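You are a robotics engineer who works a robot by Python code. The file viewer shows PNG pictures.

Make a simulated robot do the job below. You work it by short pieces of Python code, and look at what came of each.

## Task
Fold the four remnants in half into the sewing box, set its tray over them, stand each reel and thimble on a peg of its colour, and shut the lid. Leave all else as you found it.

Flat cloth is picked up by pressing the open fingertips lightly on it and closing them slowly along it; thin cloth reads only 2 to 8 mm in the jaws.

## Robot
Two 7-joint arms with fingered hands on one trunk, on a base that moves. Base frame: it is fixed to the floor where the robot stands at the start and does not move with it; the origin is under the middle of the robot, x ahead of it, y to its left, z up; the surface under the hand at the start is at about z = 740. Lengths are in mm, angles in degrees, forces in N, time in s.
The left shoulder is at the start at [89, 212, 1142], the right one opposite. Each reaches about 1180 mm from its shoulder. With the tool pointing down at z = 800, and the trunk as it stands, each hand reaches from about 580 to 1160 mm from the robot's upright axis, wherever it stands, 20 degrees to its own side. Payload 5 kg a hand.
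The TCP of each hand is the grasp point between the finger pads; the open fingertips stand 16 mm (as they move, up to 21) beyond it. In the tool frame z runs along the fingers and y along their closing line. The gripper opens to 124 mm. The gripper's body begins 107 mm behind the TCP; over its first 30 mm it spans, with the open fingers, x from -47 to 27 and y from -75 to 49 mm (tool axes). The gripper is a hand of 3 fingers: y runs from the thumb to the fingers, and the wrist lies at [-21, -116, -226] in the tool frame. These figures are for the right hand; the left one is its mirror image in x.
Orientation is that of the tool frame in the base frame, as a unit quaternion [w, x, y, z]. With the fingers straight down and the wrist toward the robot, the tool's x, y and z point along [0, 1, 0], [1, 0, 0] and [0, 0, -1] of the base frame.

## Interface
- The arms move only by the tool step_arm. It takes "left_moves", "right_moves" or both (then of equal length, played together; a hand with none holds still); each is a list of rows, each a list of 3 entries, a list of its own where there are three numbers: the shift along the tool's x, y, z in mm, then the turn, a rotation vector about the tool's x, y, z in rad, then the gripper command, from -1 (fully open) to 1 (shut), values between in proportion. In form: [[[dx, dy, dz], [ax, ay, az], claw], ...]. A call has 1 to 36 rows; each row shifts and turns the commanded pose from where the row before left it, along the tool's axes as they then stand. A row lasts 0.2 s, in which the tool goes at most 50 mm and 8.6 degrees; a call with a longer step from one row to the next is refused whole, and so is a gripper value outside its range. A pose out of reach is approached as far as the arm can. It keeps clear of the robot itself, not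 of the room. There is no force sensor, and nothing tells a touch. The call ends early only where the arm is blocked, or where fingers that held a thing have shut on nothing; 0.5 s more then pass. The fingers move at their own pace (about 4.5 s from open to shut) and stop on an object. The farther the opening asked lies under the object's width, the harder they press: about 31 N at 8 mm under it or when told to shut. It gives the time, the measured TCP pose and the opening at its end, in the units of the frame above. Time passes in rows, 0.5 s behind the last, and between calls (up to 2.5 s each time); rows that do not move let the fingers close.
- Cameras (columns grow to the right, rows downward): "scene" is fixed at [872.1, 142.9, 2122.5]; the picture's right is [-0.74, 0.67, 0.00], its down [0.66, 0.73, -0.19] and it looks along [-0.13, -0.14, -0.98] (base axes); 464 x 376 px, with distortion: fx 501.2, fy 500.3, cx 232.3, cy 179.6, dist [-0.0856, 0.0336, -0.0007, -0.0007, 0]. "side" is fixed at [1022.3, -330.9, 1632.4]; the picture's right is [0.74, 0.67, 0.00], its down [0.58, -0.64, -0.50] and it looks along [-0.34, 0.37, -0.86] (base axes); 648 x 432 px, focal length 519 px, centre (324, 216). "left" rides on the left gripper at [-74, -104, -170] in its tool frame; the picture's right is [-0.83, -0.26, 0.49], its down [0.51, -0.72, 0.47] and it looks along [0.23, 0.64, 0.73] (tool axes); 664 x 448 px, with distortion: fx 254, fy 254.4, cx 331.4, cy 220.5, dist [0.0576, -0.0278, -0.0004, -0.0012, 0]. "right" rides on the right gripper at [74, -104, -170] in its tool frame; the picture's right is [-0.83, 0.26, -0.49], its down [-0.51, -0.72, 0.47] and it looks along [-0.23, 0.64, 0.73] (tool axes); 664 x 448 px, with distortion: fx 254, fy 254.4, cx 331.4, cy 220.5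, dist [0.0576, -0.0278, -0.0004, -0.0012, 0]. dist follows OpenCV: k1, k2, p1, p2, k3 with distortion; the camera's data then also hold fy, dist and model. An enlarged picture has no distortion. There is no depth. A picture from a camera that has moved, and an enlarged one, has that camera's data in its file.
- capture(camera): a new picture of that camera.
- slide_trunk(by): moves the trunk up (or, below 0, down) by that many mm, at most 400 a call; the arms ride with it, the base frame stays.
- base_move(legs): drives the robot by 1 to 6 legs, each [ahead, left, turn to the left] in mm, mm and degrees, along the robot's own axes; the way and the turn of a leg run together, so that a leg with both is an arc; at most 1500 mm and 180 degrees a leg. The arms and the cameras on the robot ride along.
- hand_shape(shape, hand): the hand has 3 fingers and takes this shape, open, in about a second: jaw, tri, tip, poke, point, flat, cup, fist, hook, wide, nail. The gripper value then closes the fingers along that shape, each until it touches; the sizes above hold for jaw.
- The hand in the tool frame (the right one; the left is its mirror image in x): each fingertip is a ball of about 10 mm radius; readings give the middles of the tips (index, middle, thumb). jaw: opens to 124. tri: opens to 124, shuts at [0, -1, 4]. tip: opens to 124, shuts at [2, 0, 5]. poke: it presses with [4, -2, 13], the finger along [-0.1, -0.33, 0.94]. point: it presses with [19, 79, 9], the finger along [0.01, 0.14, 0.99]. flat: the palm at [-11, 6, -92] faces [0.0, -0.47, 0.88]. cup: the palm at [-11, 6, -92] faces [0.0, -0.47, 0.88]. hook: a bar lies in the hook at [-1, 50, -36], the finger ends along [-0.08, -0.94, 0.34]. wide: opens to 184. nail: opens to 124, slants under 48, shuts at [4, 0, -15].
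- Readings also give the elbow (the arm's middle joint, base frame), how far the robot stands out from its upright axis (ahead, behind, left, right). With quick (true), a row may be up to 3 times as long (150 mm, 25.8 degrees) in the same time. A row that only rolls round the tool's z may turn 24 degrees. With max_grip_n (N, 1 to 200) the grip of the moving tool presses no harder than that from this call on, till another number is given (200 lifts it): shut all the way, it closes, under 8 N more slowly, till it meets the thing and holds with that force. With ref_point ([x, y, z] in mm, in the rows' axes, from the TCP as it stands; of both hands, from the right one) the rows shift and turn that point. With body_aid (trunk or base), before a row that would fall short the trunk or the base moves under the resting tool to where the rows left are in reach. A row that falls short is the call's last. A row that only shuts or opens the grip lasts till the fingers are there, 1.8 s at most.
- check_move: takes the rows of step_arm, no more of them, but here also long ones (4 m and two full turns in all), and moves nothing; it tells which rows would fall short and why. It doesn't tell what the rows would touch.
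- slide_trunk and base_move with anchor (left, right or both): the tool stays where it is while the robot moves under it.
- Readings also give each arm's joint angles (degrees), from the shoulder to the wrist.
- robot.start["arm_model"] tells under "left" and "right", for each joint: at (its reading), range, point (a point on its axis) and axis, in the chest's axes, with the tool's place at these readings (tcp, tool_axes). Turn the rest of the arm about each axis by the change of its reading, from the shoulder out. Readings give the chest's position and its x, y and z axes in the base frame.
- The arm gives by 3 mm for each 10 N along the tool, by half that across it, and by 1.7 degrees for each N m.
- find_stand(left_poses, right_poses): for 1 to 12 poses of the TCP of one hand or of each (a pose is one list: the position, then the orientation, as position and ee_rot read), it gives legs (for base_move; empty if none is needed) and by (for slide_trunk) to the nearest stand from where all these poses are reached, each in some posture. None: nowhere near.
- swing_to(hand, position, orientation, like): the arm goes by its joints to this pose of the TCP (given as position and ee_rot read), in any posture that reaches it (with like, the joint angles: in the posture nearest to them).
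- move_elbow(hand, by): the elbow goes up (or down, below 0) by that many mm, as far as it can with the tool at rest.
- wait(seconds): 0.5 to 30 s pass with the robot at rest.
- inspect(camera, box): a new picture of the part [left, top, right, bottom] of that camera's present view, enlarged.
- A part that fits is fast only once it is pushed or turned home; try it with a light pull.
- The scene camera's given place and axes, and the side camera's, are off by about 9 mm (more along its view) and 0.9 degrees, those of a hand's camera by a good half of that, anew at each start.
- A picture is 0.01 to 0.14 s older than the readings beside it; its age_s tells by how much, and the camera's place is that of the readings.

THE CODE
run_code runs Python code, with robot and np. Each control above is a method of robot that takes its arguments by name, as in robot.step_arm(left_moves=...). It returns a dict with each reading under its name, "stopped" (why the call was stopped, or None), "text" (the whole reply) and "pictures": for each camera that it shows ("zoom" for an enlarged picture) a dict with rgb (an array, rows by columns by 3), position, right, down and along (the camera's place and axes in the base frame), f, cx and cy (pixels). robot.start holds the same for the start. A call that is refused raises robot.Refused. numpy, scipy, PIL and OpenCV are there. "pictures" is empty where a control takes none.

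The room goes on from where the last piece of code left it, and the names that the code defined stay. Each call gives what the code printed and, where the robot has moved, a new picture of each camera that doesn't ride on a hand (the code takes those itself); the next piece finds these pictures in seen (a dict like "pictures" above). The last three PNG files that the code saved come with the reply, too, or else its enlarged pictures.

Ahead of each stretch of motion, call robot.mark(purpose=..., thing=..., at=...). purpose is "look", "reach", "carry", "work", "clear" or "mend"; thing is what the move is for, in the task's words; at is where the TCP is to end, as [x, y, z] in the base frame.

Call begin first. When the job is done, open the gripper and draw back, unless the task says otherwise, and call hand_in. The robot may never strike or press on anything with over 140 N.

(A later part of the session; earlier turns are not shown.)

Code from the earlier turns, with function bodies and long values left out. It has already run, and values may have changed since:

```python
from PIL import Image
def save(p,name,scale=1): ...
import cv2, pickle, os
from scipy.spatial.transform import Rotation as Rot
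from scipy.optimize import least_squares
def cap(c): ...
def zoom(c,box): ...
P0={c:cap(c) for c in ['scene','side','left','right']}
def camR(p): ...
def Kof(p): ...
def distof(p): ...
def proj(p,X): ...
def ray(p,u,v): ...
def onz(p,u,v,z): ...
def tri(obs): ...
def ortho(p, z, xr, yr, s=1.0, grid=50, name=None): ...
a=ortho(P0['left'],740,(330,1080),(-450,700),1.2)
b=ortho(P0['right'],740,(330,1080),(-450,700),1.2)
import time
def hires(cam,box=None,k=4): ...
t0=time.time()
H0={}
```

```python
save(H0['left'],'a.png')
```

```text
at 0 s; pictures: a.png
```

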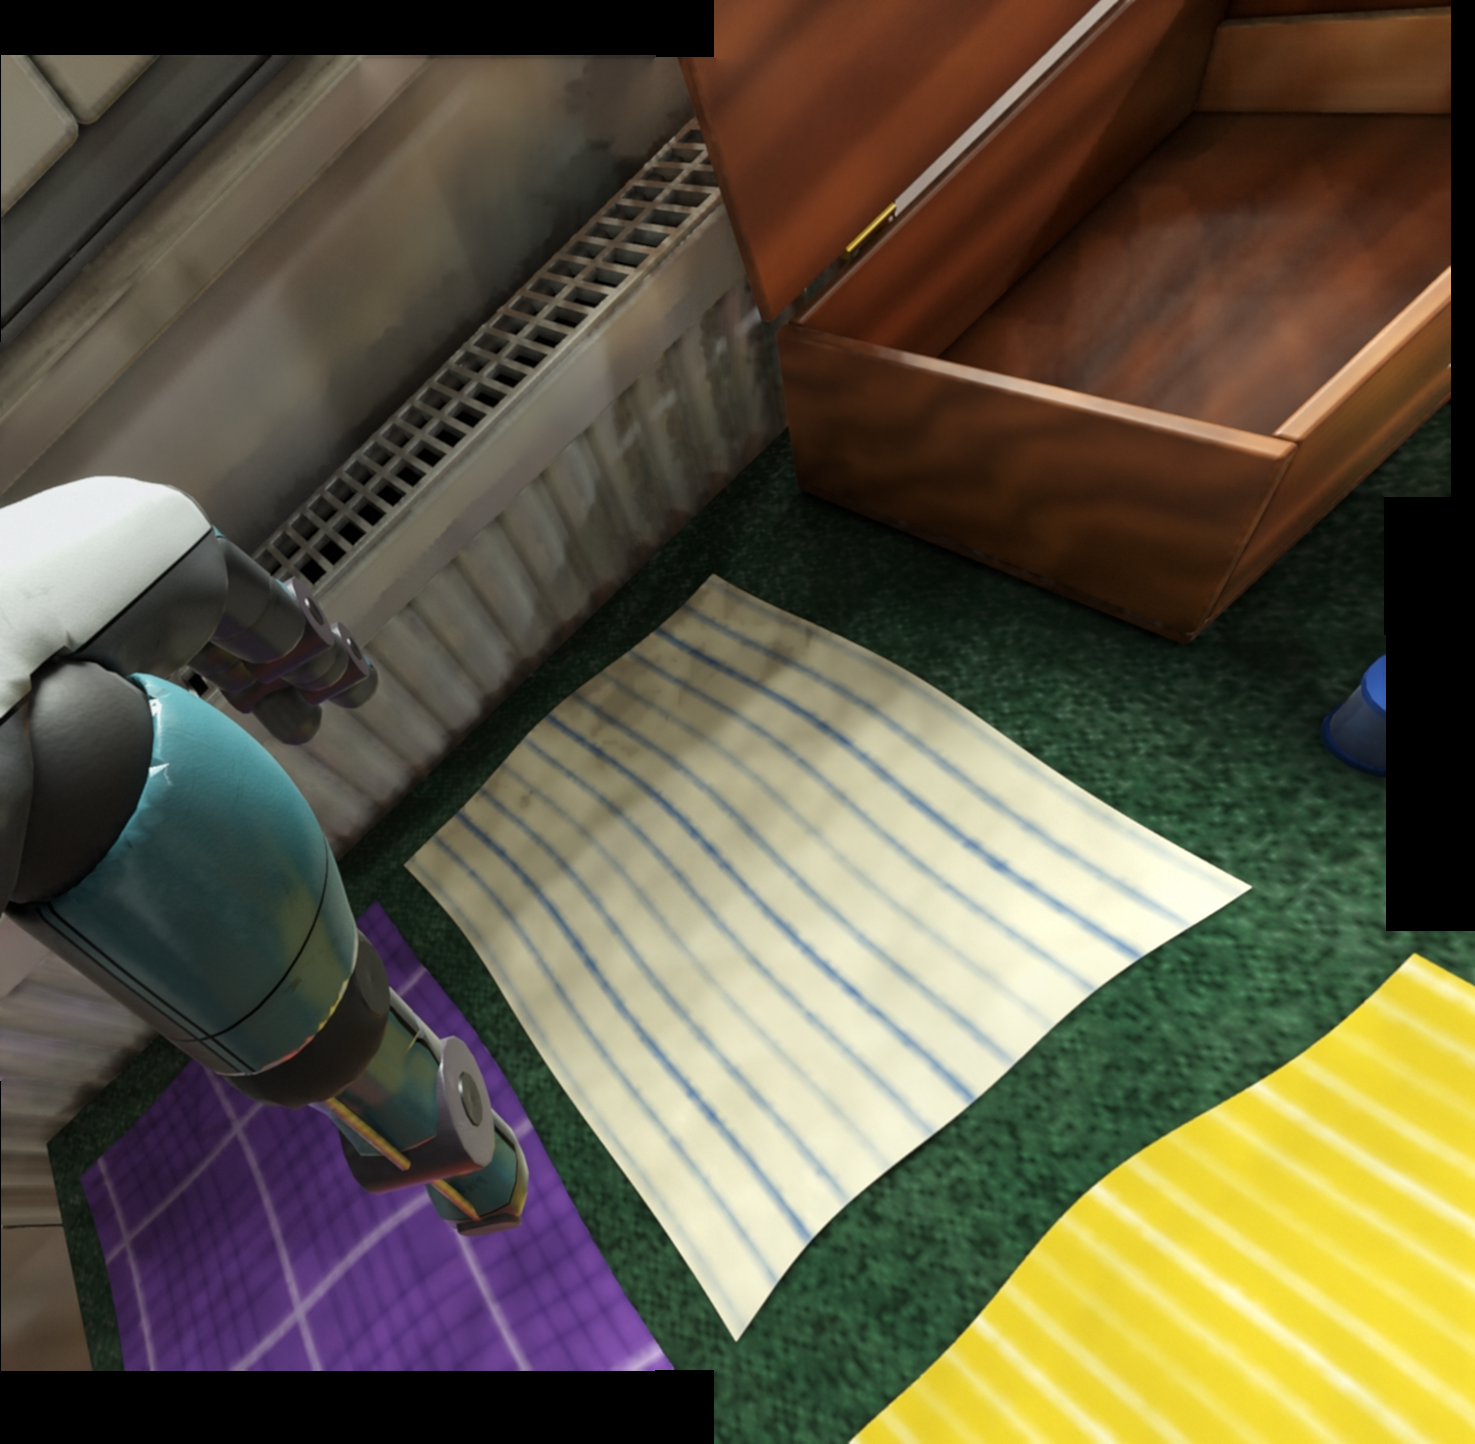

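```python
obs0={
'w_nr':dict(scene=(926,713),side=(1038,789),right=(37,457),left=(1251,887)),
'w_fr':dict(scene=(726,1028),side=(1511,987),left=(713,574)),
'w_fl':dict(scene=(1045,1239),side=(1655,618),left=(404,865)),
'w_nl':dict(scene=(1239,910),side=(1220,457),left=(737,1341)),
'y_fr':dict(scene=(945,660),side=(965,773),left=(1414,953)),
'y_nr':dict(scene=(1134,366),side=(548,596)),
'y_nl':dict(scene=(1438,550),side=(765,299)),
'y_fl':dict(scene=(1257,856),side=(1153,443)),
'r_nr':dict(scene=(1473,565),side=(779,269)),
'r_fr':dict(scene=(1293,872),side=(1166,411)),
'r_fl':dict(scene=(1620,1076),side=(1317,143)),
'p_nr':dict(scene=(1274,926),side=(1231,424)),
'p_fr':dict(scene=(1084,1253),side=(1662,580),left=(378,900)),
'p_fl':dict(side=(1774,287),left=(80,1178)),
'B1':dict(scene=(1064,392),side=(595,631)),
'Y1':dict(scene=(941,547),side=(820,753)),
'B2':dict(scene=(833,655),side=(988,867),right=(257,460)),
'R1':dict(scene=(723,593),side=(917,1015),right=(503,531)),
'Y2':dict(scene=(668,492),side=(772,1104),right=(640,646)),
'R2':dict(scene=(570,476),side=(758,1249),right=(788,643)),
'T1':dict(scene=(972,491),side=(735,738)),
'T2':dict(scene=(514,416),side=(661,1362),right=(882,714)),
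't_nl':dict(scene=(997,276),side=(426,740)),
't_fl':dict(scene=(909,490),side=(735,821),right=(114,783)),
't_fr':dict(scene=(535,333),side=(521,1361),right=(904,831)),
't_nr':dict(scene=(630,128),side=(168,1248),right=(915,1212)),
}
def blob(p,u,v,rad,tol=45,ring=0.65):
    # centre of a flat coloured disc, fitted on its outline after rectifying to the level plane
    X=onz(p,u,v,745); s=4; R=rad*1.5
    im=ortho(p,745,(X[0]-R,X[0]+R),(X[1]-R,X[1]+R),s,grid=0).astype(float)
    n=im.shape[0]; c=np.array([R*s,R*s])
    ch=im/(im.sum(2,keepdims=True)+1)
    pts=[]
    for a in np.linspace(0,2*np.pi,72,endpoint=False):
        rs=np.arange(rad*0.6*s,rad*1.35*s,0.5); xx=(c[0]+rs*np.cos(a)).astype(np.float32); yy=(c[1]+rs*np.sin(a)).astype(np.float32)
        pr=cv2.remap(ch.astype(np.float32),xx[None],yy[None],cv2.INTER_LINEAR)[0]
        g=np.linalg.norm(pr[4:]-pr[:-4],axis=1); i=np.argmax(g)+2; pts.append((xx[i],yy[i]))
    pts=np.array(pts,float)
    r=least_squares(lambda q:np.linalg.norm(pts-q[:2],axis=1)-q[2],[c[0],c[1],rad*s],loss='cauchy',f_scale=1.0).x
    Xc=np.array([X[0]+R-r[1]/s,X[1]+R-r[0]/s,745]); return proj(p,Xc),r[2]/s
discs={'dR_n':(20,dict(scene=(662,202),right=(807,1117))),'dY_n':(20,dict(scene=(749,230),right=(631,1153))),'dG_n':(14,dict(scene=(836,266),side=(406,944),right=(407,1182))),'dB_n':(20,dict(scene=(919,307),side=(468,836),right=(130,1200))),
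'dB_f':(20,dict(scene=(614,308),side=(471,1247),right=(813,913))),'dG_f':(14,dict(scene=(696,349),side=(537,1120),right=(663,901))),'dY_f':(20,dict(scene=(785,385),side=(590,995),right=(475,899))),'dR_f':(20,dict(scene=(873,414),side=(629,879),right=(243,910)))}
for k,(rad,o) in discs.items():
    obs0[k]={}
    for c,(u,v) in o.items():
        uv,r=blob(H0[c],u,v,rad); obs0[k][c]=tuple(uv); print(k,c,uv,round(r,2))
cams=['scene','side','right','left']
def adj(p,q):
    # q: shift (mm) and turn (deg) in the camera's own axes
    R=camR(p); R2=(R.T@Rot.from_rotvec(np.radians(q[3:6])).as_matrix()).T
    o=dict(p); o['position']=np.array(p['position'])+R.T@q[:3]; o['right'],o['down'],o['along']=R2; return o
names=list(obs0)
X0=np.array([tri([(H0[c],*uv) for c,uv in obs0[n].items()])[0] for n in names])
def res(x):
    Q=x[:24].reshape(4,6); X=x[27:].reshape(-1,3); zt,zr,zd=x[24:27]; out=[]
    A={c:adj(H0[c],Q[i]) for i,c in enumerate(cams)}
    for n,P in zip(names,X):
        for c,uv in obs0[n].items(): out+=list((proj(A[c],P)-uv)/(0.5 if n[0]=='d' else 1.0))
        if n[1]=='_' and n[0] in 'wyrp': out.append((P[2]-zt)/0.7)
        if n[0] in 'BYR': out.append((P[2]-zr)/0.2)
        if n[0]=='d': out.append((P[2]-zd)/0.1)
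    for i,c in enumerate(cams):
        s=(1 if i<2 else 0.6)
        out+=list(Q[i,:3]/(np.array([5,5,8])*s))+list(Q[i,3:]/(0.52*s))
    out.append((zt-741.5)/4)
    return np.array(out)
sol=least_squares(res,np.r_[np.zeros(24),741,775,745,X0.ravel()],loss='soft_l1')
Q0=dict(zip(cams,sol.x[:24].reshape(4,6))); PT=dict(zip(names,sol.x[27:].reshape(-1,3)))
np.set_printoptions(precision=2)
print(Q0,sol.x[24:27],np.sqrt(np.mean(sol.fun**2)))
A0={c:adj(H0[c],Q0[c]) for c in cams}
for n in names: print(n,PT[n],[np.round(np.linalg.norm(proj(A0[c],PT[n])-uv),1) for c,uv in obs0[n].items()])
```

```text
dR_n scene [661.5 201.9] 20.54
dR_n right [ 807.8 1115. ] 20.71
dY_n scene [748.2 230.3] 21.1
dY_n right [ 632.7 1151.2] 20.89
dG_n scene [835.7 265.8] 14.29
dG_n side [406.  944.6] 14.37
dG_n right [ 408.5 1179.8] 14.73
dB_n scene [918.4 306.5] 20.39
dB_n side [468.3 836.4] 20.4
dB_n right [ 135.9 1196.2] 20.79
dB_f scene [613.7 307.5] 20.44
dB_f side [ 471.1 1247.1] 20.52
dB_f right [813.7 912.2] 20.63
dG_f scene [695.8 348.8] 14.47
dG_f side [ 536.7 1120.7] 14.53
dG_f right [664.3 899.9] 14.71
dY_f scene [784.3 384.8] 20.79
dY_f side [589.4 995.2] 20.61
dY_f right [476.8 897.7] 20.94
dR_f scene [872.9 414.4] 20.5
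dR_f side [628.6 879.1] 20.55
dR_f right [246.3 908.5] 20.87
{'scene': array([ 0.76, -7.35,  2.36,  0.24,  0.4 , -0.54]), 'side': array([ 0.35, -0.22, -0.22,  0.46, -0.51, -0.33]), 'right': array([ 1.  , -1.18,  1.47, -0.37,  0.15, -0.12]), 'left': array([-0.84,  0.91,  0.74,  0.02,  0.37,  0.18])} [740.77 778.22 745.88] 0.5041362355922488
w_nr [685.64 138.43 740.79] [np.float64(0.4), np.float64(0.6), np.float64(0.4), np.float64(0.3)]
w_fr [927.93 204.84 741.19] [np.float64(0.7), np.float64(0.2), np.float64(0.6)]
w_fl [859.59 443.66 740.63] [np.float64(0.4), np.float64(0.1), np.float64(0.3)]
w_nl [617.07 376.76 740.74] [np.float64(0.1), np.float64(0.1), np.float64(0.1)]
y_fr [651.77 120.55 740.63] [np.float64(0.8), np.float64(0.3), np.float64(0.3)]
y_nr [408.4   54.63 740.46] [np.float64(0.9), np.float64(0.9)]
y_nl [340.18 292.55 740.78] [np.float64(0.2), np.float64(0.1)]
y_fl [582.74 359.26 740.86] [np.float64(0.2), np.float64(0.2)]
r_nr [329.14 316.18 740.79] [np.float64(0.2), np.float64(0.2)]
r_fr [572.48 383.27 740.76] [np.float64(0.8), np.float64(0.6)]
r_fl [502.26 623.13 740.69] [np.float64(0.3), np.float64(0.3)]
p_nr [606.7  400.21 740.91] [np.float64(0.3), np.float64(0.3)]
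p_fr [847.38 466.81 740.94] [np.float64(1.0), np.float64(3.2), np.float64(1.3)]
p_fl [779.06 704.66 740.68] [np.float64(0.6), np.float64(0.5)]
B1 [469.48  38.76 778.23] [np.float64(0.2), np.float64(0.2)]
Y1 [606.67  62.13 778.22] [np.float64(0.5), np.float64(0.3)]
B2 [711.15  68.61 778.24] [np.float64(0.4), np.float64(0.2), np.float64(0.2)]
R1 [738.81 -12.39 778.2 ] [np.float64(0.4), np.float64(0.5), np.float64(0.2)]
Y2 [720.88 -89.33 778.24] [np.float64(0.2), np.float64(0.3), np.float64(0.2)]
R2 [ 763.74 -142.15  778.21] [np.float64(0.3), np.float64(0.0), np.float64(0.3)]
T1 [561.17  46.72 763.01] [np.float64(0.2), np.float64(0.2)]
T2 [ 764.1  -202.88  763.59] [np.float64(0.3), np.float64(0.0), np.float64(0.2)]
t_nl [439.96 -56.43 753.49] [np.float64(0.2), np.float64(0.2)]
t_fl [590.6   16.21 751.83] [np.float64(1.0), np.float64(0.6), np.float64(0.2)]
t_fr [ 714.67 -242.51  752.03] [np.float64(2.1), np.float64(2.9), np.float64(1.2)]
t_nr [ 562.93 -313.48  755.43] [np.float64(1.4), np.float64(0.8), np.float64(2.1)]
dR_n [ 581.08 -257.89  745.88] [np.float64(0.4), np.float64(0.2)]
dY_n [ 548.15 -200.71  745.88] [np.float64(0.4), np.float64(0.2)]
dG_n [ 519.02 -139.67  745.88] [np.float64(0.1), np.float64(0.1), np.float64(0.1)]
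dB_n [495.08 -78.25 745.88] [np.float64(0.2), np.float64(0.3), np.float64(0.2)]
dB_f [ 658.35 -221.02  745.88] [np.float64(0.2), np.float64(0.1), np.float64(0.3)]
dG_f [ 634.57 -159.59  745.87] [np.float64(0.1), np.float64(0.2), np.float64(0.2)]
dY_f [605.11 -98.5  745.88] [np.float64(0.1), np.float64(0.1), np.float64(0.1)]
dR_f [572.39 -41.2  745.87] [np.float64(0.2), np.float64(0.1), np.float64(0.1)]
at 0 s; pictures: none, as the robot has not moved
```

```python
def T3(A,**o):
    X,e=tri([(A[c],*uv) for c,uv in o.items()]); return X,e
M={
'box_FLtop':dict(scene=(783,723),side=(1121,843),right=(314,222)),
'box_FRtop':dict(scene=(384,478),side=(809,1468),right=(1018,514)),
'box_BLtop':dict(side=(1530,1003),right=(510,42),left=(782,330)),
'box_BRtop':dict(scene=(220,718),side=(1285,1690),right=(1026,320)),
'box_FLbot':dict(right=(357,421),left=(1190,643)),
'box_FRbot':dict(right=(940,618),side=(818,1540)),
'in_FLtop':dict(scene=(768,727),side=(1127,859),right=(345,226),left=(1275,436)),
'in_FRtop':dict(scene=(388,494),side=(833,1461)),
'in_BLtop':dict(scene=(624,962),side=(1510,1014),right=(523,53),left=(800,324)),
'in_BRtop':dict(scene=(238,719),side=(1268,1674),right=(1016,321)),
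'lid_L':dict(scene=(571,1064),side=(1780,792)),
'lid_R':dict(scene=(87,753),side=(1520,1655)),
'lidbot_R':dict(side=(1290,1703),right=(1031,311)),
'lidbot_L':dict(side=(1537,997),right=(509,28),left=(768,318)),
'catch_R':dict(scene=(283,884),side=(1668,1228)),
'catch_L':dict(scene=(357,930),side=(1708,1093)),
'floor_BR':dict(scene=(283,733),left=(1195,112)),
'ledge_BR':dict(scene=(270,725),left=(1218,25)),
'floor_FL':dict(side=(1108,978),scene=(757,735)),
'ledge_FL':dict(side=(1113,935),scene=(761,733)),
'hinge1a':dict(right=(612,90),left=(849,250),scene=(540,930)),
'hinge2b':dict(right=(965,278),side=(1329,1570)),
'handle_fl':dict(scene=(809,331),side=(494,927),right=(438,988)),
'handle_fr':dict(scene=(719,294),side=(437,1059),right=(666,981)),
'handle_nr':dict(scene=(727,270),side=(412,1049),right=(665,1011)),
'handle_nl':dict(scene=(817,308),side=(469,922),right=(429,1026)),
'peg_dR_f':dict(scene=(874,408),side=(623,855),right=(226,889)),
'peg_dY_f':dict(scene=(785,378),side=(584,974),right=(474,880)),
'peg_dG_f':dict(scene=(696,346),side=(535,1110),right=(666,891)),
'peg_dB_n':dict(scene=(920,299),side=(461,813),right=(103,1201)),
}
for k,o in M.items():
    X,e=T3(A0,**o); PT[k]=X; print(k,X,e)
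d=PT['box_FLtop']-PT['box_FRtop']; print(np.degrees(np.arctan2(-d[0],d[1])),np.linalg.norm(d))
d=PT['in_BLtop']-PT['in_BRtop']; print(np.degrees(np.arctan2(-d[0],d[1])),np.linalg.norm(d))
```

```text
box_FLtop [772.58  83.29 851.59] [0.28 0.42 0.28]
box_FRtop [ 860.41 -206.71  853.16] [1.96 0.24 1.77]
box_BLtop [949.61 136.67 852.17] [0.6  0.9  1.23]
box_BRtop [1036.68 -152.57  854.4 ] [1.46 2.79 1.54]
box_FLbot [771.4   84.7  745.41] [0.84 0.84]
box_FRbot [ 861.43 -208.07  745.9 ] [0.79 0.79]
in_FLtop [780.36  78.89 850.47] [0.63 0.6  0.2  0.34]
in_FRtop [ 864.29 -197.33  845.22] [0.84 0.84]
in_BLtop [945.76 128.14 852.17] [2.14 1.01 2.34 1.82]
in_BRtop [1029.44 -148.13  851.53] [2.29 1.39 1.17]
lid_L [ 985.85  150.02 1038.75] [0.97 0.97]
lid_R [1075.68 -143.27 1040.39] [0.07 0.07]
lidbot_R [1041.79 -153.4   858.24] [0.2 0.2]
lidbot_L [952.11 138.81 858.05] [1.32 0.61 1.52]
catch_R [1039.17  -18.43 1053.43] [0.63 0.63]
catch_L [1024.92   25.57 1055.88] [0.7 0.7]
floor_BR [1024.08 -140.32  752.9 ] [0.62 0.62]
ledge_BR [1023.06 -140.47  796.  ] [1.8 1.8]
floor_FL [783.81  73.46 751.05] [0.31 0.31]
ledge_FL [782.28  75.59 788.36] [0.7 0.7]
hinge1a [968.06  86.93 854.21] [5.42 3.52 8.06]
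hinge2b [1025.01 -107.75  857.95] [0.22 0.22]
handle_fl [ 568.68 -112.95  782.85] [5.89 4.9  2.03]
handle_fr [ 598.56 -175.34  780.87] [5.53 4.1  2.68]
handle_nr [ 587.35 -181.39  788.01] [2.71 1.6  1.99]
handle_nl [ 557.08 -119.71  785.89] [2.94 2.66 1.05]
peg_dR_f [572.96 -41.01 769.25] [0.86 0.58 0.44]
peg_dY_f [605.65 -98.17 768.17] [0.2  0.22 0.13]
peg_dG_f [ 634.99 -158.66  757.  ] [0.05 0.06 0.09]
peg_dB_n [495.03 -77.97 766.99] [1.09 0.44 0.87]
16.84923779296459 303.009743093482
16.85233428295501 288.66721077787366
at 0 s; pictures: none, as the robot has not moved
```

```python
save(P0['side'],'a.png',2)
save(zoom('left',[150,300,350,448]),'b.png',1.5)
save(zoom('side',[380,110,500,190]),'c.png',2)
print(T3(A0,scene=(361,938),side=(1624,1352)))
```

```text
(array([1053.66,   14.42,  895.18]), array([4.48, 4.48]))
at 0 s; pictures: a.png, b.png, c.png
```

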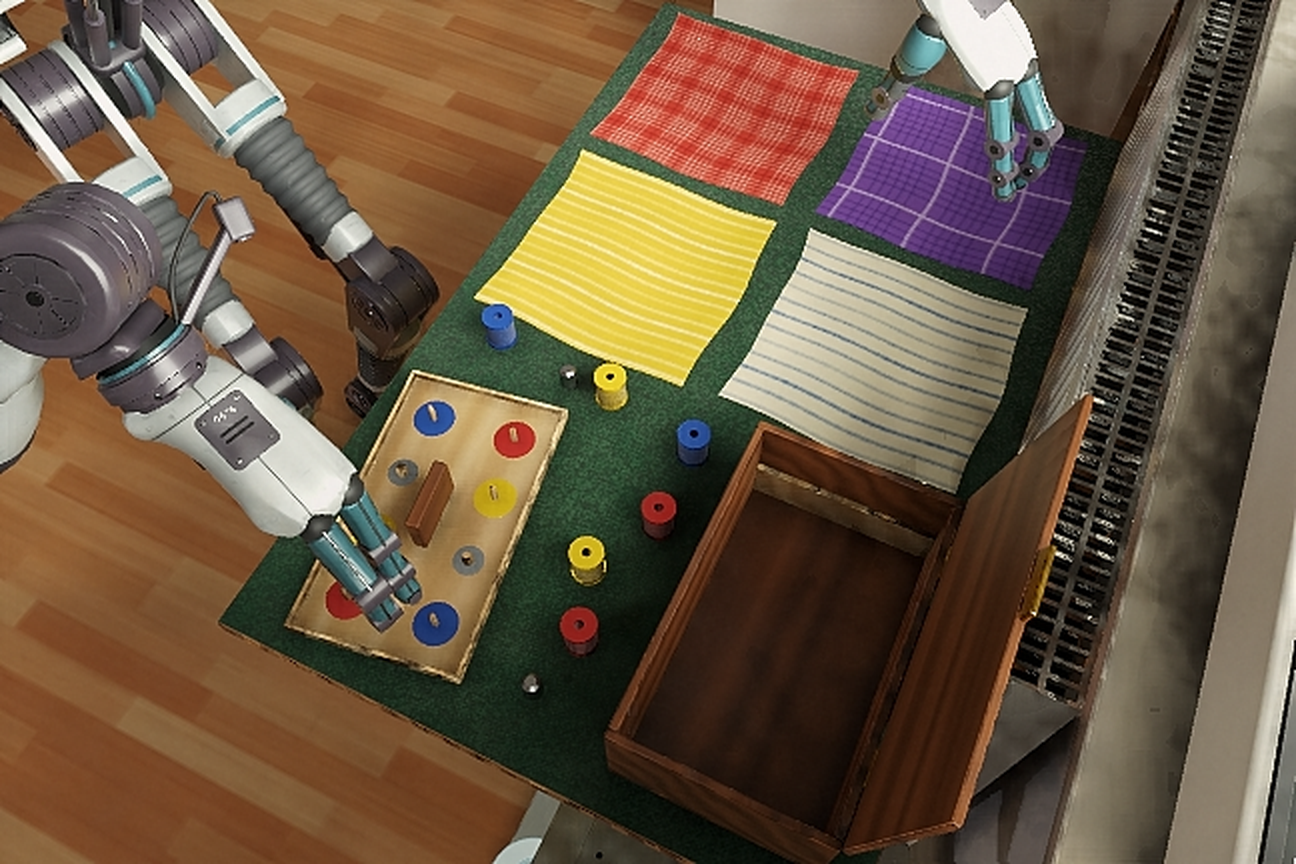

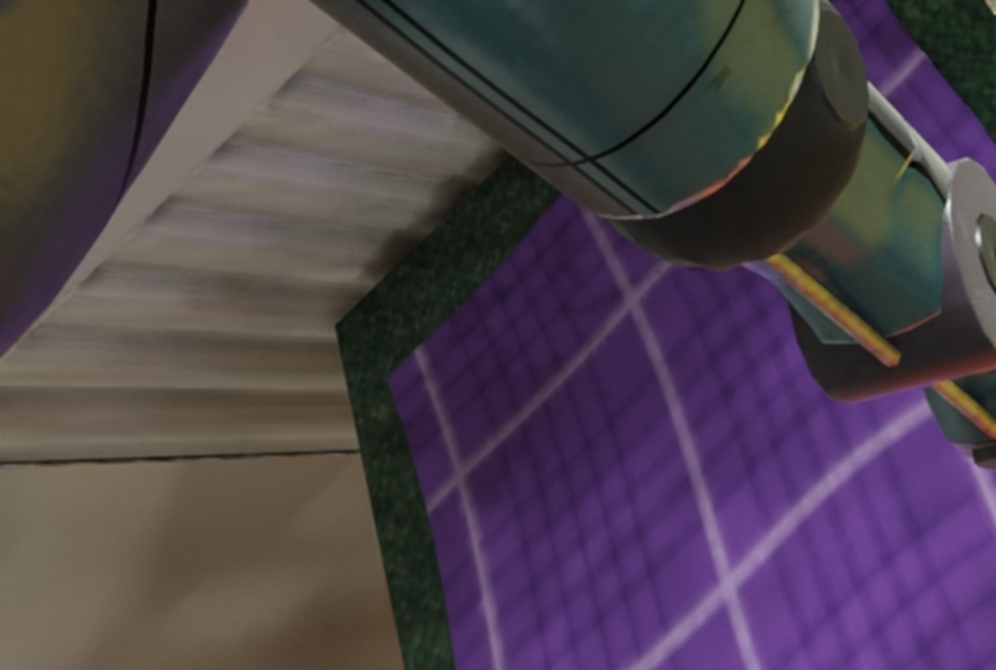

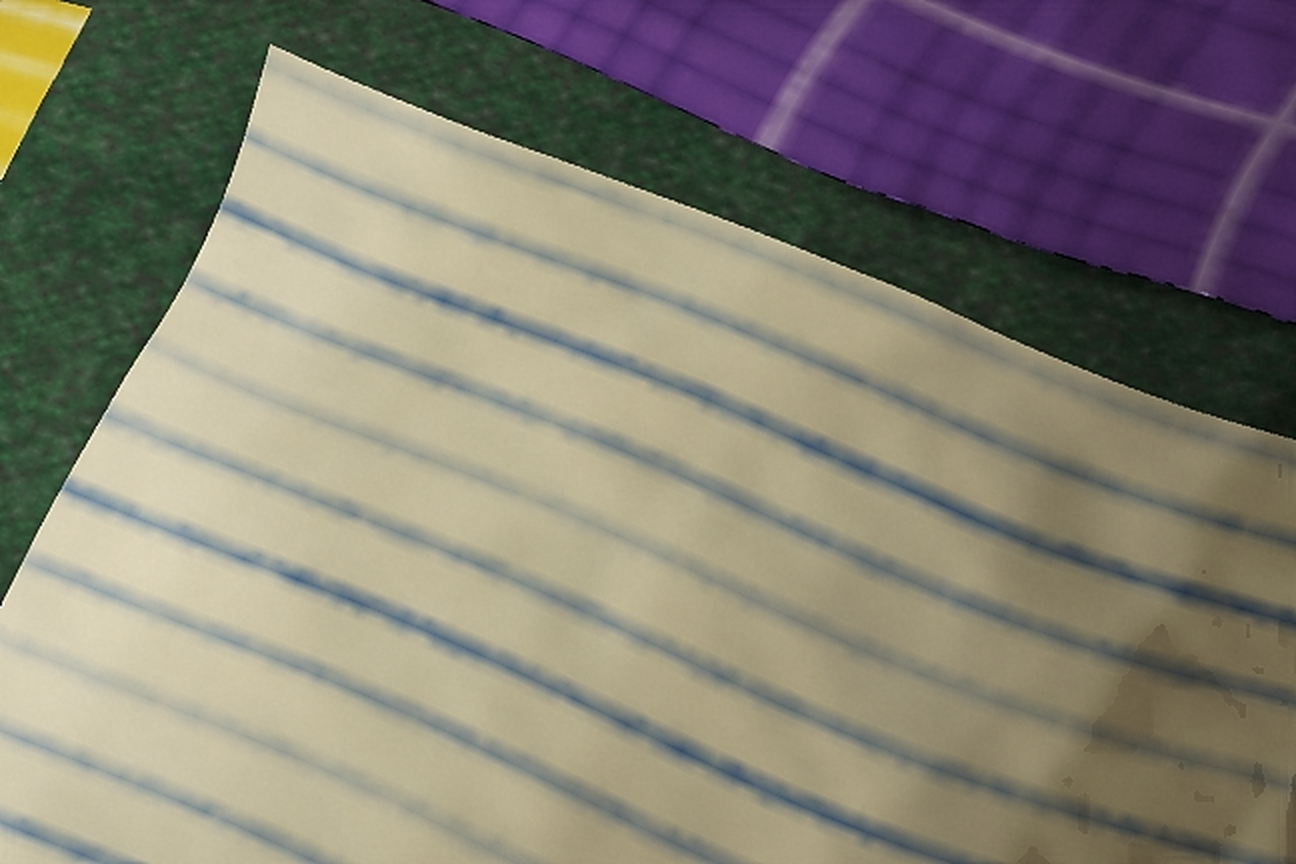

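```python
from scipy.spatial.transform import Slerp
print('cabinet foot',onz(adj(P0['side'],Q0['side']),565,62,0))
RD=np.array([[0,1,0],[1,0,0],[0,0,-1.]]).T
def Rz(a): return Rot.from_euler('z',a,degrees=True).as_matrix()
def Rx(a): return Rot.from_euler('x',a,degrees=True).as_matrix()
def Ry(a): return Rot.from_euler('y',a,degrees=True).as_matrix()
def ori(yaw,pitch=0,roll=0):
    # pitch>0: fingers point away from the robot; roll>0: fingers point to the left
    return Rz(yaw)@Ry(-pitch)@Rx(roll)@RD
def quat(R):
    q=Rot.from_matrix(R).as_quat(); return [float(q[3]),float(q[0]),float(q[1]),float(q[2])]
def Rq(q): return Rot.from_quat([q[1],q[2],q[3],q[0]]).as_matrix()
AM=robot.start['arm_model']
def fk(h,q):
    m=AM[h]; R=np.eye(3); t=np.zeros(3); pts=[]
    for i in range(7):
        a=np.array(m['axis'][i]); p=np.array(m['point'][i]); pts.append(R@p+t)
        Ri=Rot.from_rotvec(a/np.linalg.norm(a)*np.radians(q[i]-m['at'][i])).as_matrix()
        t=R@(p-Ri@p)+t; R=R@Ri
    return R@np.array(m['tcp'])+t,R@np.array(m['tool_axes']).T,np.array(pts)
C0=np.array(robot.start['chest position']); CR0=np.array(robot.start['chest axes']).T
def ik(h,P,R,stand=(0,0,0),q0=None,dz=0):
    m=AM[h]; rg=np.array(m['range']); Rb=Rz(stand[2]); C=Rb@(C0+[0,0,dz])+[stand[0],stand[1],0]; CR=Rb@CR0
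    Pl=CR.T@(np.array(P)-C); Rl=CR.T@R; q0=np.array(m['at'] if q0 is None else q0); mid=rg.mean(1); half=(rg[:,1]-rg[:,0])/2
    def f(q):
        p,r,_=fk(h,q); return np.r_[(p-Pl),Rot.from_matrix(r@Rl.T).as_rotvec()*300,0.5*((q-mid)/half)**5,0.002*(q-q0)]
    s=least_squares(f,np.clip(q0,rg[:,0]+1,rg[:,1]-1),bounds=(rg[:,0],rg[:,1]),max_nfev=60)
    p,r,pts=fk(h,s.x)
    return s.x,np.linalg.norm(s.fun[:6]),np.min(np.minimum(s.x-rg[:,0],rg[:,1]-s.x)),pts@CR.T+C
PT['p_nl']=onz(A0['scene'],1601,1132,740.8); PT['r_nl']=onz(A0['side'],958,27,740.8)
CL={}
for k in 'ywrp':
    c=np.mean([PT[k+'_'+s] for s in ['nr','nl','fr','fl']],0); d=PT[k+'_nl']+PT[k+'_fl']-PT[k+'_nr']-PT[k+'_fr']; e=PT[k+'_fl']+PT[k+'_fr']-PT[k+'_nr']-PT[k+'_nl']
    CL[k]=(c,np.degrees(np.arctan2(-d[0],d[1]))); print(k,c,CL[k][1],np.linalg.norm(d)/2,np.linalg.norm(e)/2)
BOXC=np.mean([PT[k] for k in ['box_FLtop','box_FRtop','box_BLtop','box_BRtop']],0); BOXC[2]=0; BA=16.85; print(BOXC)
def box(u,v,z): return BOXC+Rz(BA)@np.array([u,v,z])
poses={'left':[],'right':[]}
for h,s in (('left',1),('right',-1)):
    for k in 'ywrp':
        c,a=CL[k]; poses[h].append((c+Rz(a)@[0,s*97,15],ori(a-s*8)))
    poses[h].append((box(30,s*97,770),ori(BA-s*8))); poses[h].append((box(-80,s*97,990),ori(BA-s*8)))
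    poses[h].append((CL['r'][0]+Rz(16)@[0,s*97,200],ori(BA-s*8)))
r=robot.find_stand(left_poses=[list(map(float,p))+quat(R) for p,R in poses['left']],right_poses=[list(map(float,p))+quat(R) for p,R in poses['right']]); print(r['text'])
for st in [(0,0,0),(-50,-30,16),(-100,-50,16),(-100,0,16),(-130,20,16),(-150,-50,16),(-100,50,10)]:
    print(st)
    for h in poses: print('  ',h,[(round(e),round(m)) for q,e,m,_ in [ik(h,p,R,st) for p,R in poses[h]]])
```

```text
cabinet foot [ 616.49 1680.07    0.  ]
y [495.77 206.75 740.68] 16.063874779015997 247.99753245454139 251.85035834425972
w [772.56 290.92 740.84] 16.009389912461735 248.20629197067 251.40264160789644
r [416.26 469.35 740.76] 16.110855498634848 249.02562361489677 251.51492794016914
p [692.75 552.82 740.83] 16.032955227335698 248.2840313378375 249.76648524622837
[904.82 -34.83   0.  ]
legs: [[0.0, 0.0, 15.0]]
by: 0.0
(0, 0, 0)
   left [(29, 0), (0, 34), (0, 11), (0, 45), (0, 30), (0, 22), (0, 6)]
   right [(0, 14), (0, 33), (0, 13), (0, 6), (0, 49), (0, 36), (0, 12)]
(-50, -30, 16)
   left [(0, 9), (0, 37), (0, 20), (0, 46), (0, 24), (0, 29), (0, 16)]
   right [(0, 13), (0, 39), (0, 25), (0, 21), (0, 52), (0, 35), (0, 25)]
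(-100, -50, 16)
   left [(0, 16), (0, 41), (0, 27), (0, 47), (0, 20), (0, 30), (0, 23)]
   right [(0, 20), (0, 41), (0, 27), (0, 15), (0, 54), (0, 37), (0, 27)]
(-100, 0, 16)
   left [(0, 15), (0, 38), (0, 22), (0, 46), (0, 16), (0, 27), (0, 18)]
   right [(0, 16), (0, 42), (0, 25), (0, 22), (0, 54), (0, 37), (0, 26)]
(-130, 20, 16)
   left [(0, 18), (0, 40), (0, 23), (0, 45), (0, 4), (0, 22), (0, 19)]
   right [(0, 19), (0, 44), (0, 27), (0, 23), (0, 48), (0, 38), (0, 27)]
(-150, -50, 16)
   left [(0, 23), (0, 44), (0, 32), (0, 49), (5, 5), (0, 25), (0, 29)]
   right [(0, 26), (0, 38), (0, 27), (0, 10), (0, 40), (0, 39), (0, 28)]
(-100, 50, 10)
   left [(0, 11), (0, 36), (0, 15), (0, 43), (0, 20), (0, 28), (0, 11)]
   right [(0, 16), (0, 44), (0, 26), (0, 21), (0, 51), (0, 38), (0, 27)]
at 0 s; pictures: scene, side
```

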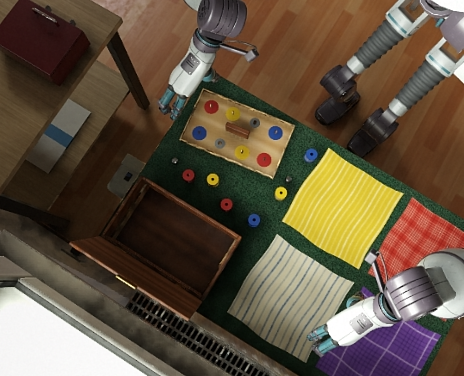

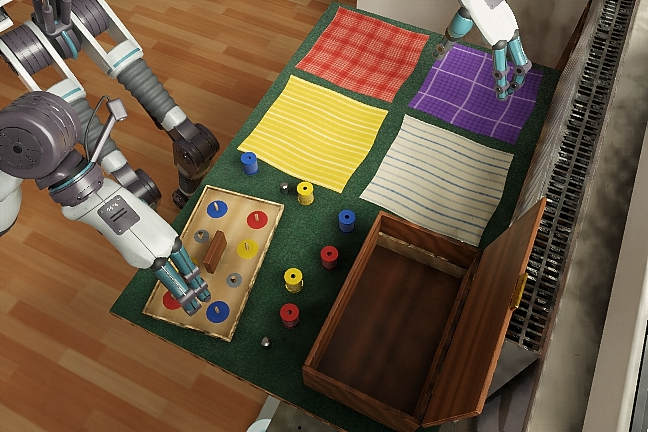

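```python
ST=dict(robot.start); CMD={}; GR={'left':-1.0,'right':-1.0}; LOG=[]
def pose(h,r=None):
    r=ST if r is None else r
    return np.array(r[h+'_position'],float),Rq(r[h+'_ee_rot'])
def upd(r,reset=False):
    global ST
    ST={**ST,**{k:v for k,v in r.items() if k!='pictures'}}; LOG.append(ST)
    if reset or r.get('stopped'):
        for h in ('left','right'): CMD[h]=pose(h)
    return r
def status(hs=('left','right')):
    print('t',ST['clock'],'stopped',ST['stopped'],'base',ST['robot x, y, heading'],'chest',ST['chest position'])
    for h in hs:
        P,R=pose(h); print(' ',h,P,'meas-cmd',P-CMD[h][0],'rot',np.degrees(Rot.from_matrix(R@CMD[h][1].T).as_rotvec()),'gap',ST[h+'_finger_gap'],'tips',np.array(ST[h+'_fingertips']).tolist(),'q',np.round(ST[h+'_joint angles']).tolist())
robot.mark(purpose='reach',thing='remnants',at=[530,520,953])
r=upd(robot.base_move(legs=[[-85,-28,16.3]]),True); print(r['text'])
```

```text
clock: 2.0
left_position: [534.8, 522.3, 953.3]
left_ee_rot: [0.001, 0.602, 0.798, 0.0]
left_finger_gap: 124.0
left_shape: jaw
left_fingertips: [[-8.7, 70.9, 3.7], [15.6, 71.8, 4.5], [0.4, -72.1, 1.6]]
left_joint angles: [71.6, 47.2, -12.7, 113.0, 46.7, -97.6, 25.4]
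left_elbow: [77.1, 586.0, 904.0]
right_position: [600.1, -100.8, 950.5]
right_ee_rot: [0.0, 0.599, 0.801, 0.003]
right_finger_gap: 123.8
right_shape: jaw
right_fingertips: [[8.8, 71.2, 3.6], [-15.8, 72.1, 4.6], [0.2, -72.1, 1.9]]
right_joint angles: [80.4, 57.9, -34.1, 133.0, 52.5, -96.4, 53.1]
right_elbow: [385.1, -536.1, 978.0]
trunk travel left (down, up): [-333.0, 230.0]
robot x, y, heading: [-72.3, -37.5, 16.1]
stands out: [840.0, 290.0, 660.0, 700.0]
chest position: [-8.5, -18.7, 1152.7]
chest axes: [[0.8025, 0.2301, -0.5505], [-0.2756, 0.9613, 0.0], [0.5292, 0.1517, 0.8349]]
at 2 s; pictures: scene, side
```

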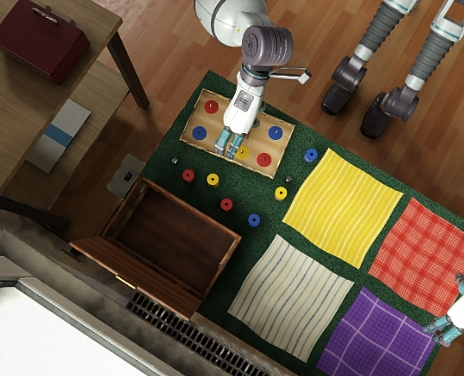

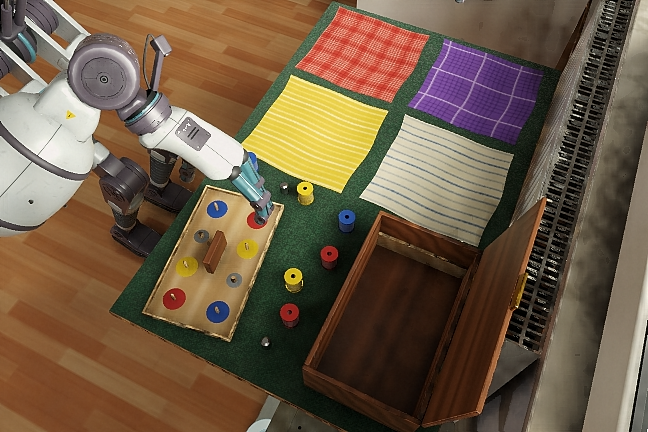

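```python
def hz(cam,box):
    p=dict(zoom(cam,box)); p['cam']=cam; return adj(p,Q0[cam])
def around(cam,X,half):
    p=adj(P0[cam] if cam in('scene','side') else cap(cam),Q0[cam]); uv=proj(p,X); W,H=p['rgb'].shape[1::-1]
    hw=half*p['f']/((np.array(X)-p['position'])@camR(p)[2]); hh=max(hw,H/12); hw=hh*W/H
    hw=min(hw,W/2); hh=min(hh,H/2)
    c=np.clip(uv,[hw,hh],[W-hw,H-hh]); return hz(cam,[c[0]-hw,c[1]-hh,c[0]+hw,c[1]+hh])
def tips(h,r=None):
    r=ST if r is None else r
    P,R=pose(h,r); return P+np.array(r[h+'_fingertips'])@R.T
def draw(p,name=None,scale=2,pts=(),balls=(),lines=()):
    im=cv2.resize(np.asarray(p['rgb']).astype(np.uint8),None,fx=scale,fy=scale,interpolation=cv2.INTER_CUBIC)
    def px(X): return (proj(p,X)+0.5)*scale-0.5
    for X in pts:
        u,v=px(X); cv2.drawMarker(im,(int(round(u)),int(round(v))),(255,0,255),cv2.MARKER_CROSS,11,1)
    for X,rad in balls:
        u,v=px(X); rr=rad*p['f']*scale/((X-p['position'])@camR(p)[2]); cv2.circle(im,(int(u*16),int(v*16)),int(abs(rr)*16),(255,0,255),1,cv2.LINE_AA,4)
    for L in lines:
        L=np.array(L,float); L=np.concatenate([np.linspace(a,b,8) for a,b in zip(L[:-1],L[1:])])
        cv2.polylines(im,[np.round(px(L)*16).astype(np.int32)],False,(0,255,255),1,cv2.LINE_AA,4)
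    if name: Image.fromarray(im).save(name)
    return im
P,R=pose('right')
H1={c:adj(hires(c,b,4),Q0[c]) for c,b in (('scene',[180,10,330,180]),('side',[50,20,300,240]))}
balls=[(t,10) for t in tips('right')]
pts=[P,P+R@[74,-104,-170],P+R@[-21,-116,-226]]
draw(H1['scene'],'a.png',1.5,pts,balls); draw(H1['side'],'b.png',1.3,pts,balls)
H1['right']=adj(hires('right',[0,0,480,448],3),Q0['right'])
draw(H1['right'],'c.png',1,[P]+[PT[n] for n in names],balls);
```

```text
at 2 s; pictures: a.png, b.png, c.png
```

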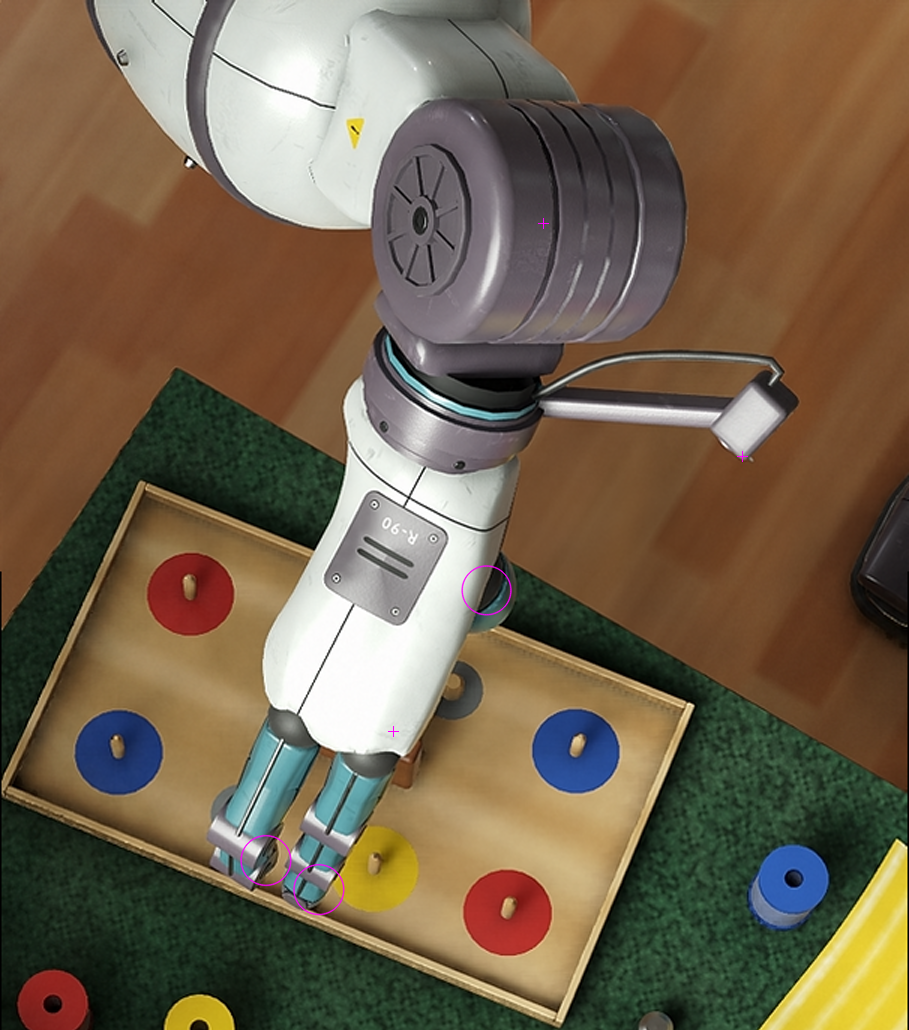

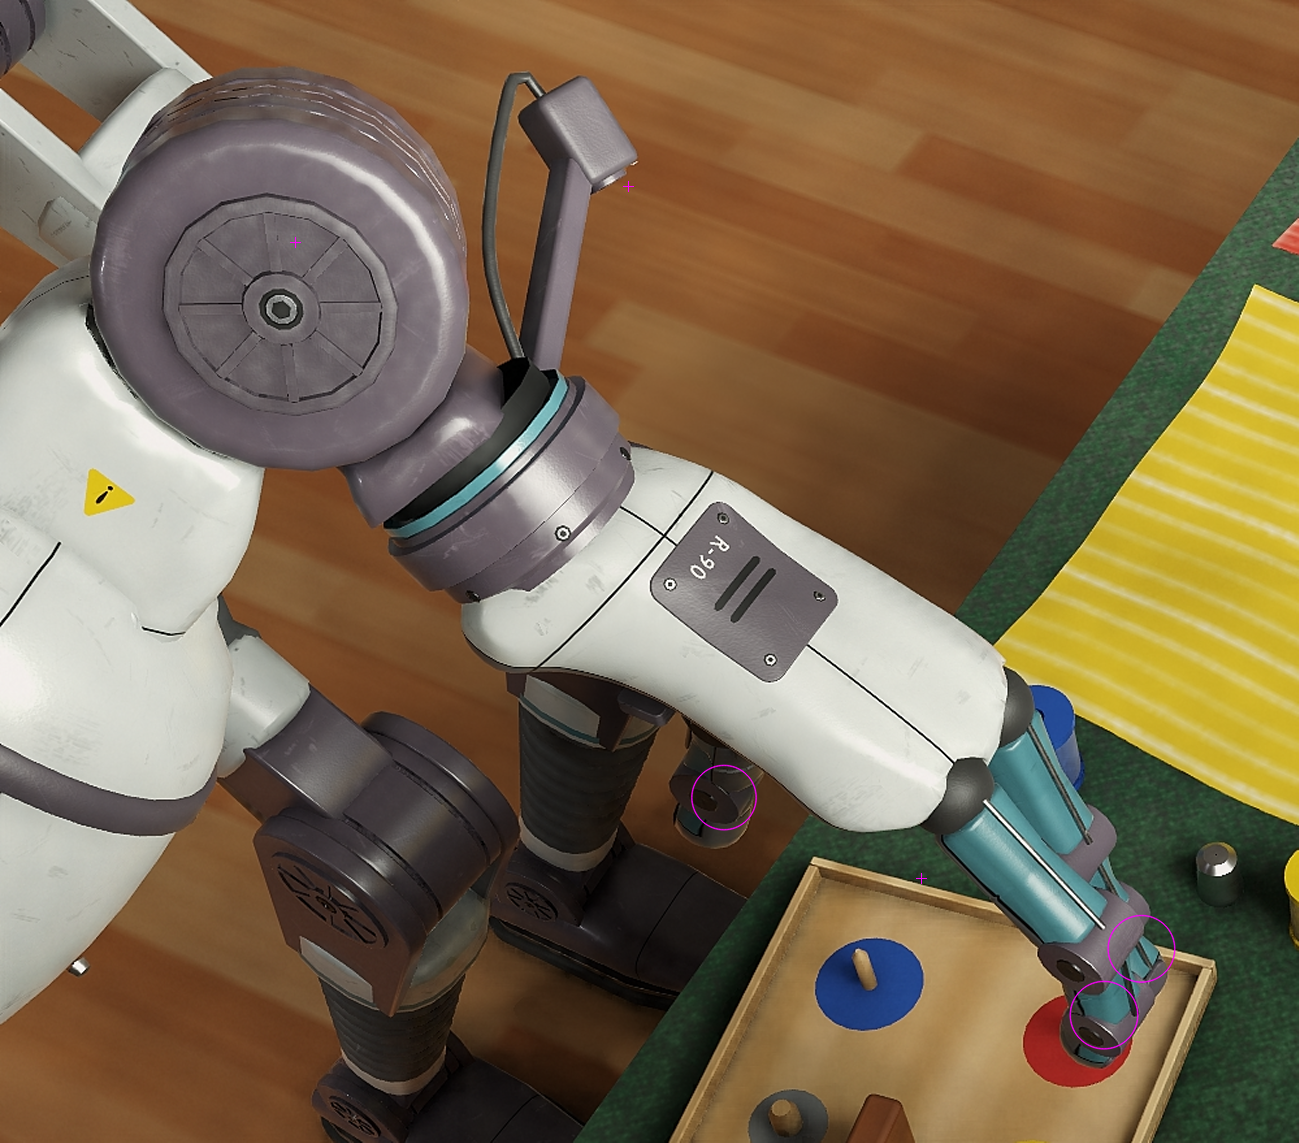

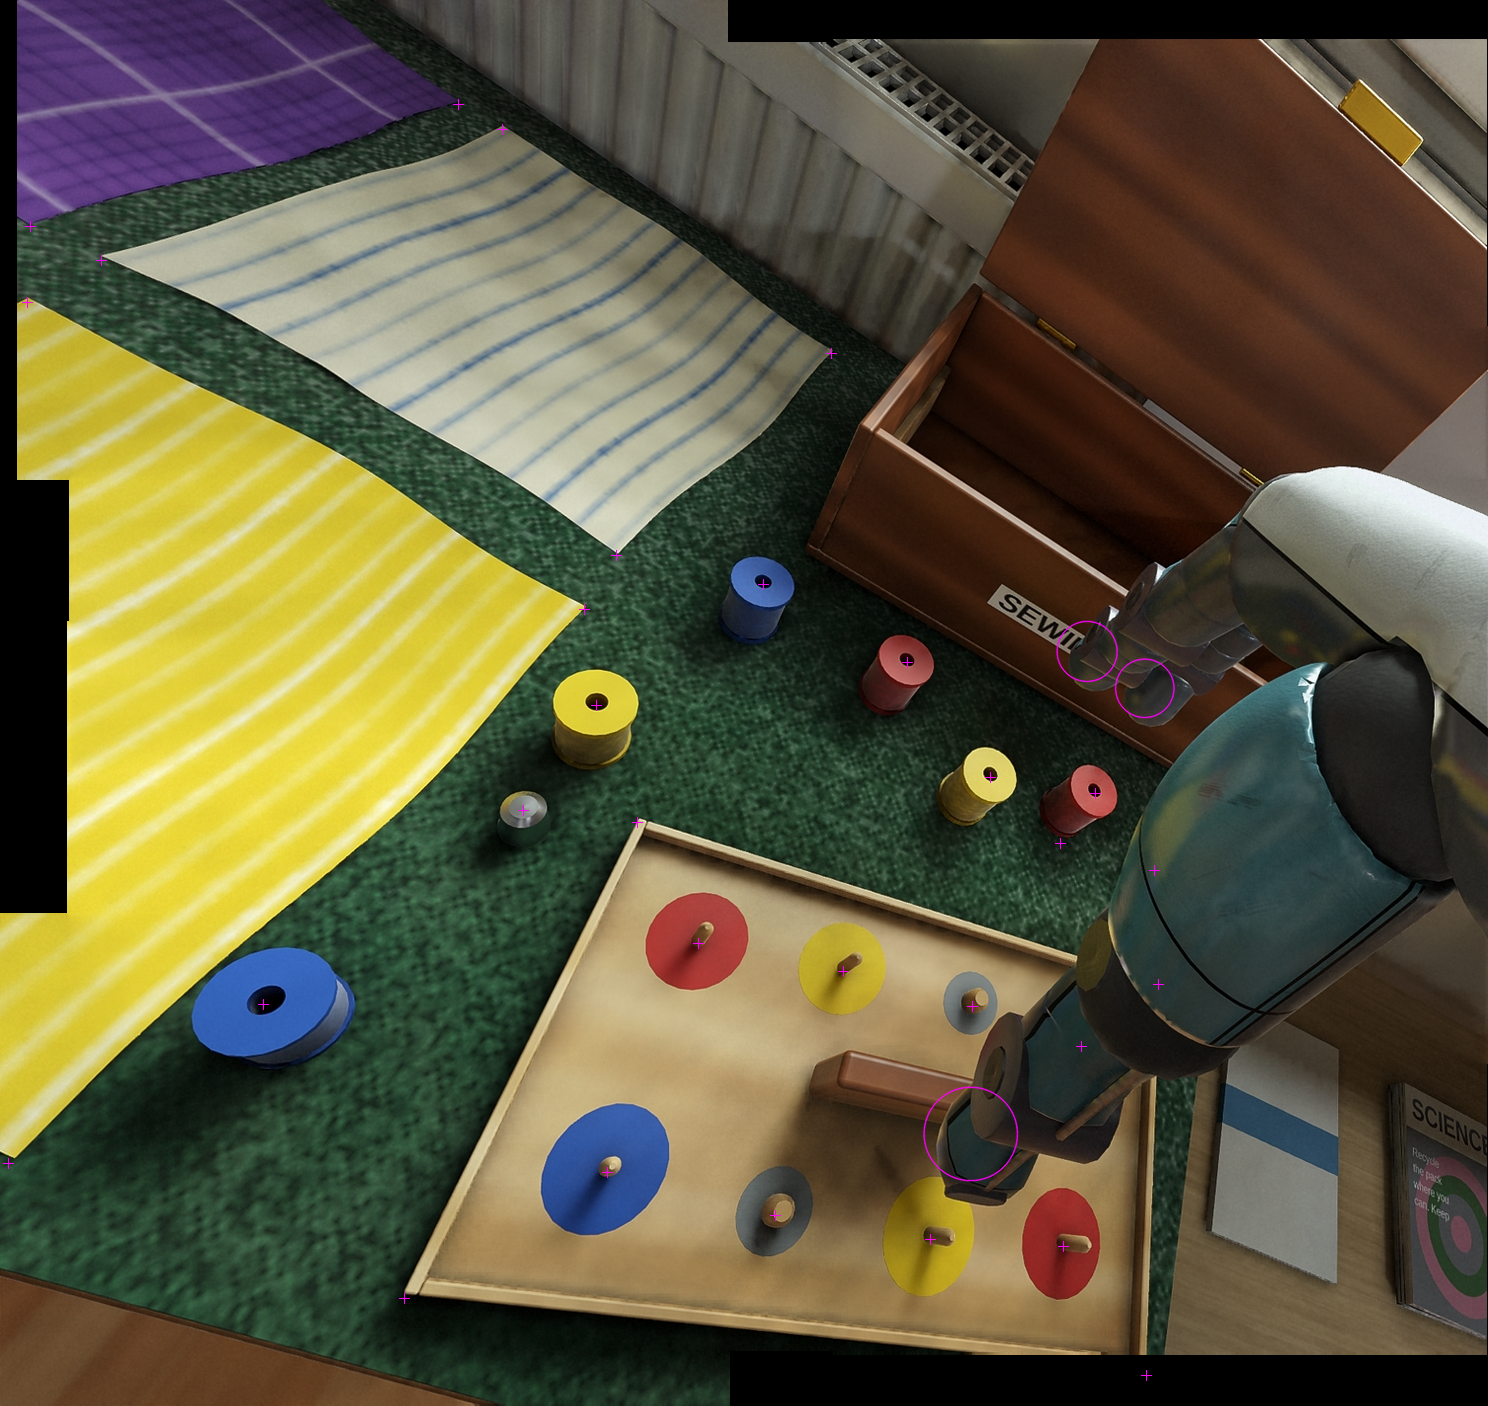

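```python
def un(uv,s): return tuple((np.array(uv)+0.5)/s-0.5)
P,R=pose('right'); tp=tips('right')
ob=[(H1['right'],(1097,662),0),(H1['right'],(1160,693),1),(H1['right'],(985,1150),2),(H1['side'],un((712,812),1.3),2),(H1['side'],un((1092,1035),1.3),1),(H1['scene'],un((305,887),1.5),0)]
s=least_squares(lambda d:np.concatenate([proj(p,tp[i]+d)-uv for p,uv,i in ob]),np.zeros(3)); print(s.x,s.fun)
OFF={'right':s.x.copy()}
for n,a,b in [('screw1',(374,505),(670,584)),('screw2',(434,539),(723,517)),('screw3',(395,611),(819,596)),('screw4',(336,578),(770,660)),('hub',(423,221),(281,309)),('lens',(735,447),(612,178)),('camback',(779,378),(541,95)),('knuckle_m',(287,727),(963,785))]:
    X,e=tri([(H1['scene'],*un(a,1.5)),(H1['side'],*un(b,1.3))]); print(n,R.T@(X-P-OFF['right']),e)
# left hand at the start
P,R=pose('left',robot.start); tp=tips('left',robot.start)
draw(A0['scene'],None); 
a=draw(A0['scene'],None,1,[P],[(t,10) for t in tp])[900:1300,1000:1400]; b=draw(A0['side'],None,1,[P],[(t,10) for t in tp])[50:450,1300:1800]; c=draw(A0['left'],None,1,[P],[(t,10) for t in tp])[560:1260,200:600]
im=np.zeros((700,1300,3),np.uint8); im[:400,:400]=a; im[:400,400:900]=b; im[:,900:]=c; Image.fromarray(im).save('a.png')
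```

```text
[ 0.9  -5.46 -1.05] [ 0.93  0.41 -5.    5.75  3.96 -3.52  0.43 -0.5   0.55 -3.85  1.81 -3.8 ]
screw1 [ -23.49  -23.32 -157.73] [0.29 0.29]
screw2 [   1.18  -24.09 -156.97] [0.29 0.29]
screw3 [   0.83    0.61 -139.01] [0.15 0.15]
screw4 [ -23.43    1.92 -140.99] [0.18 0.18]
hub [ -46.26  -86.39 -245.06] [0.24 0.24]
lens [  75.77 -103.16 -176.63] [0.74 0.74]
camback [  78.21 -123.32 -195.68] [0.87 0.87]
knuckle_m [ -15.13   48.08 -103.69] [0.99 0.99]
at 2 s; pictures: a.png
```

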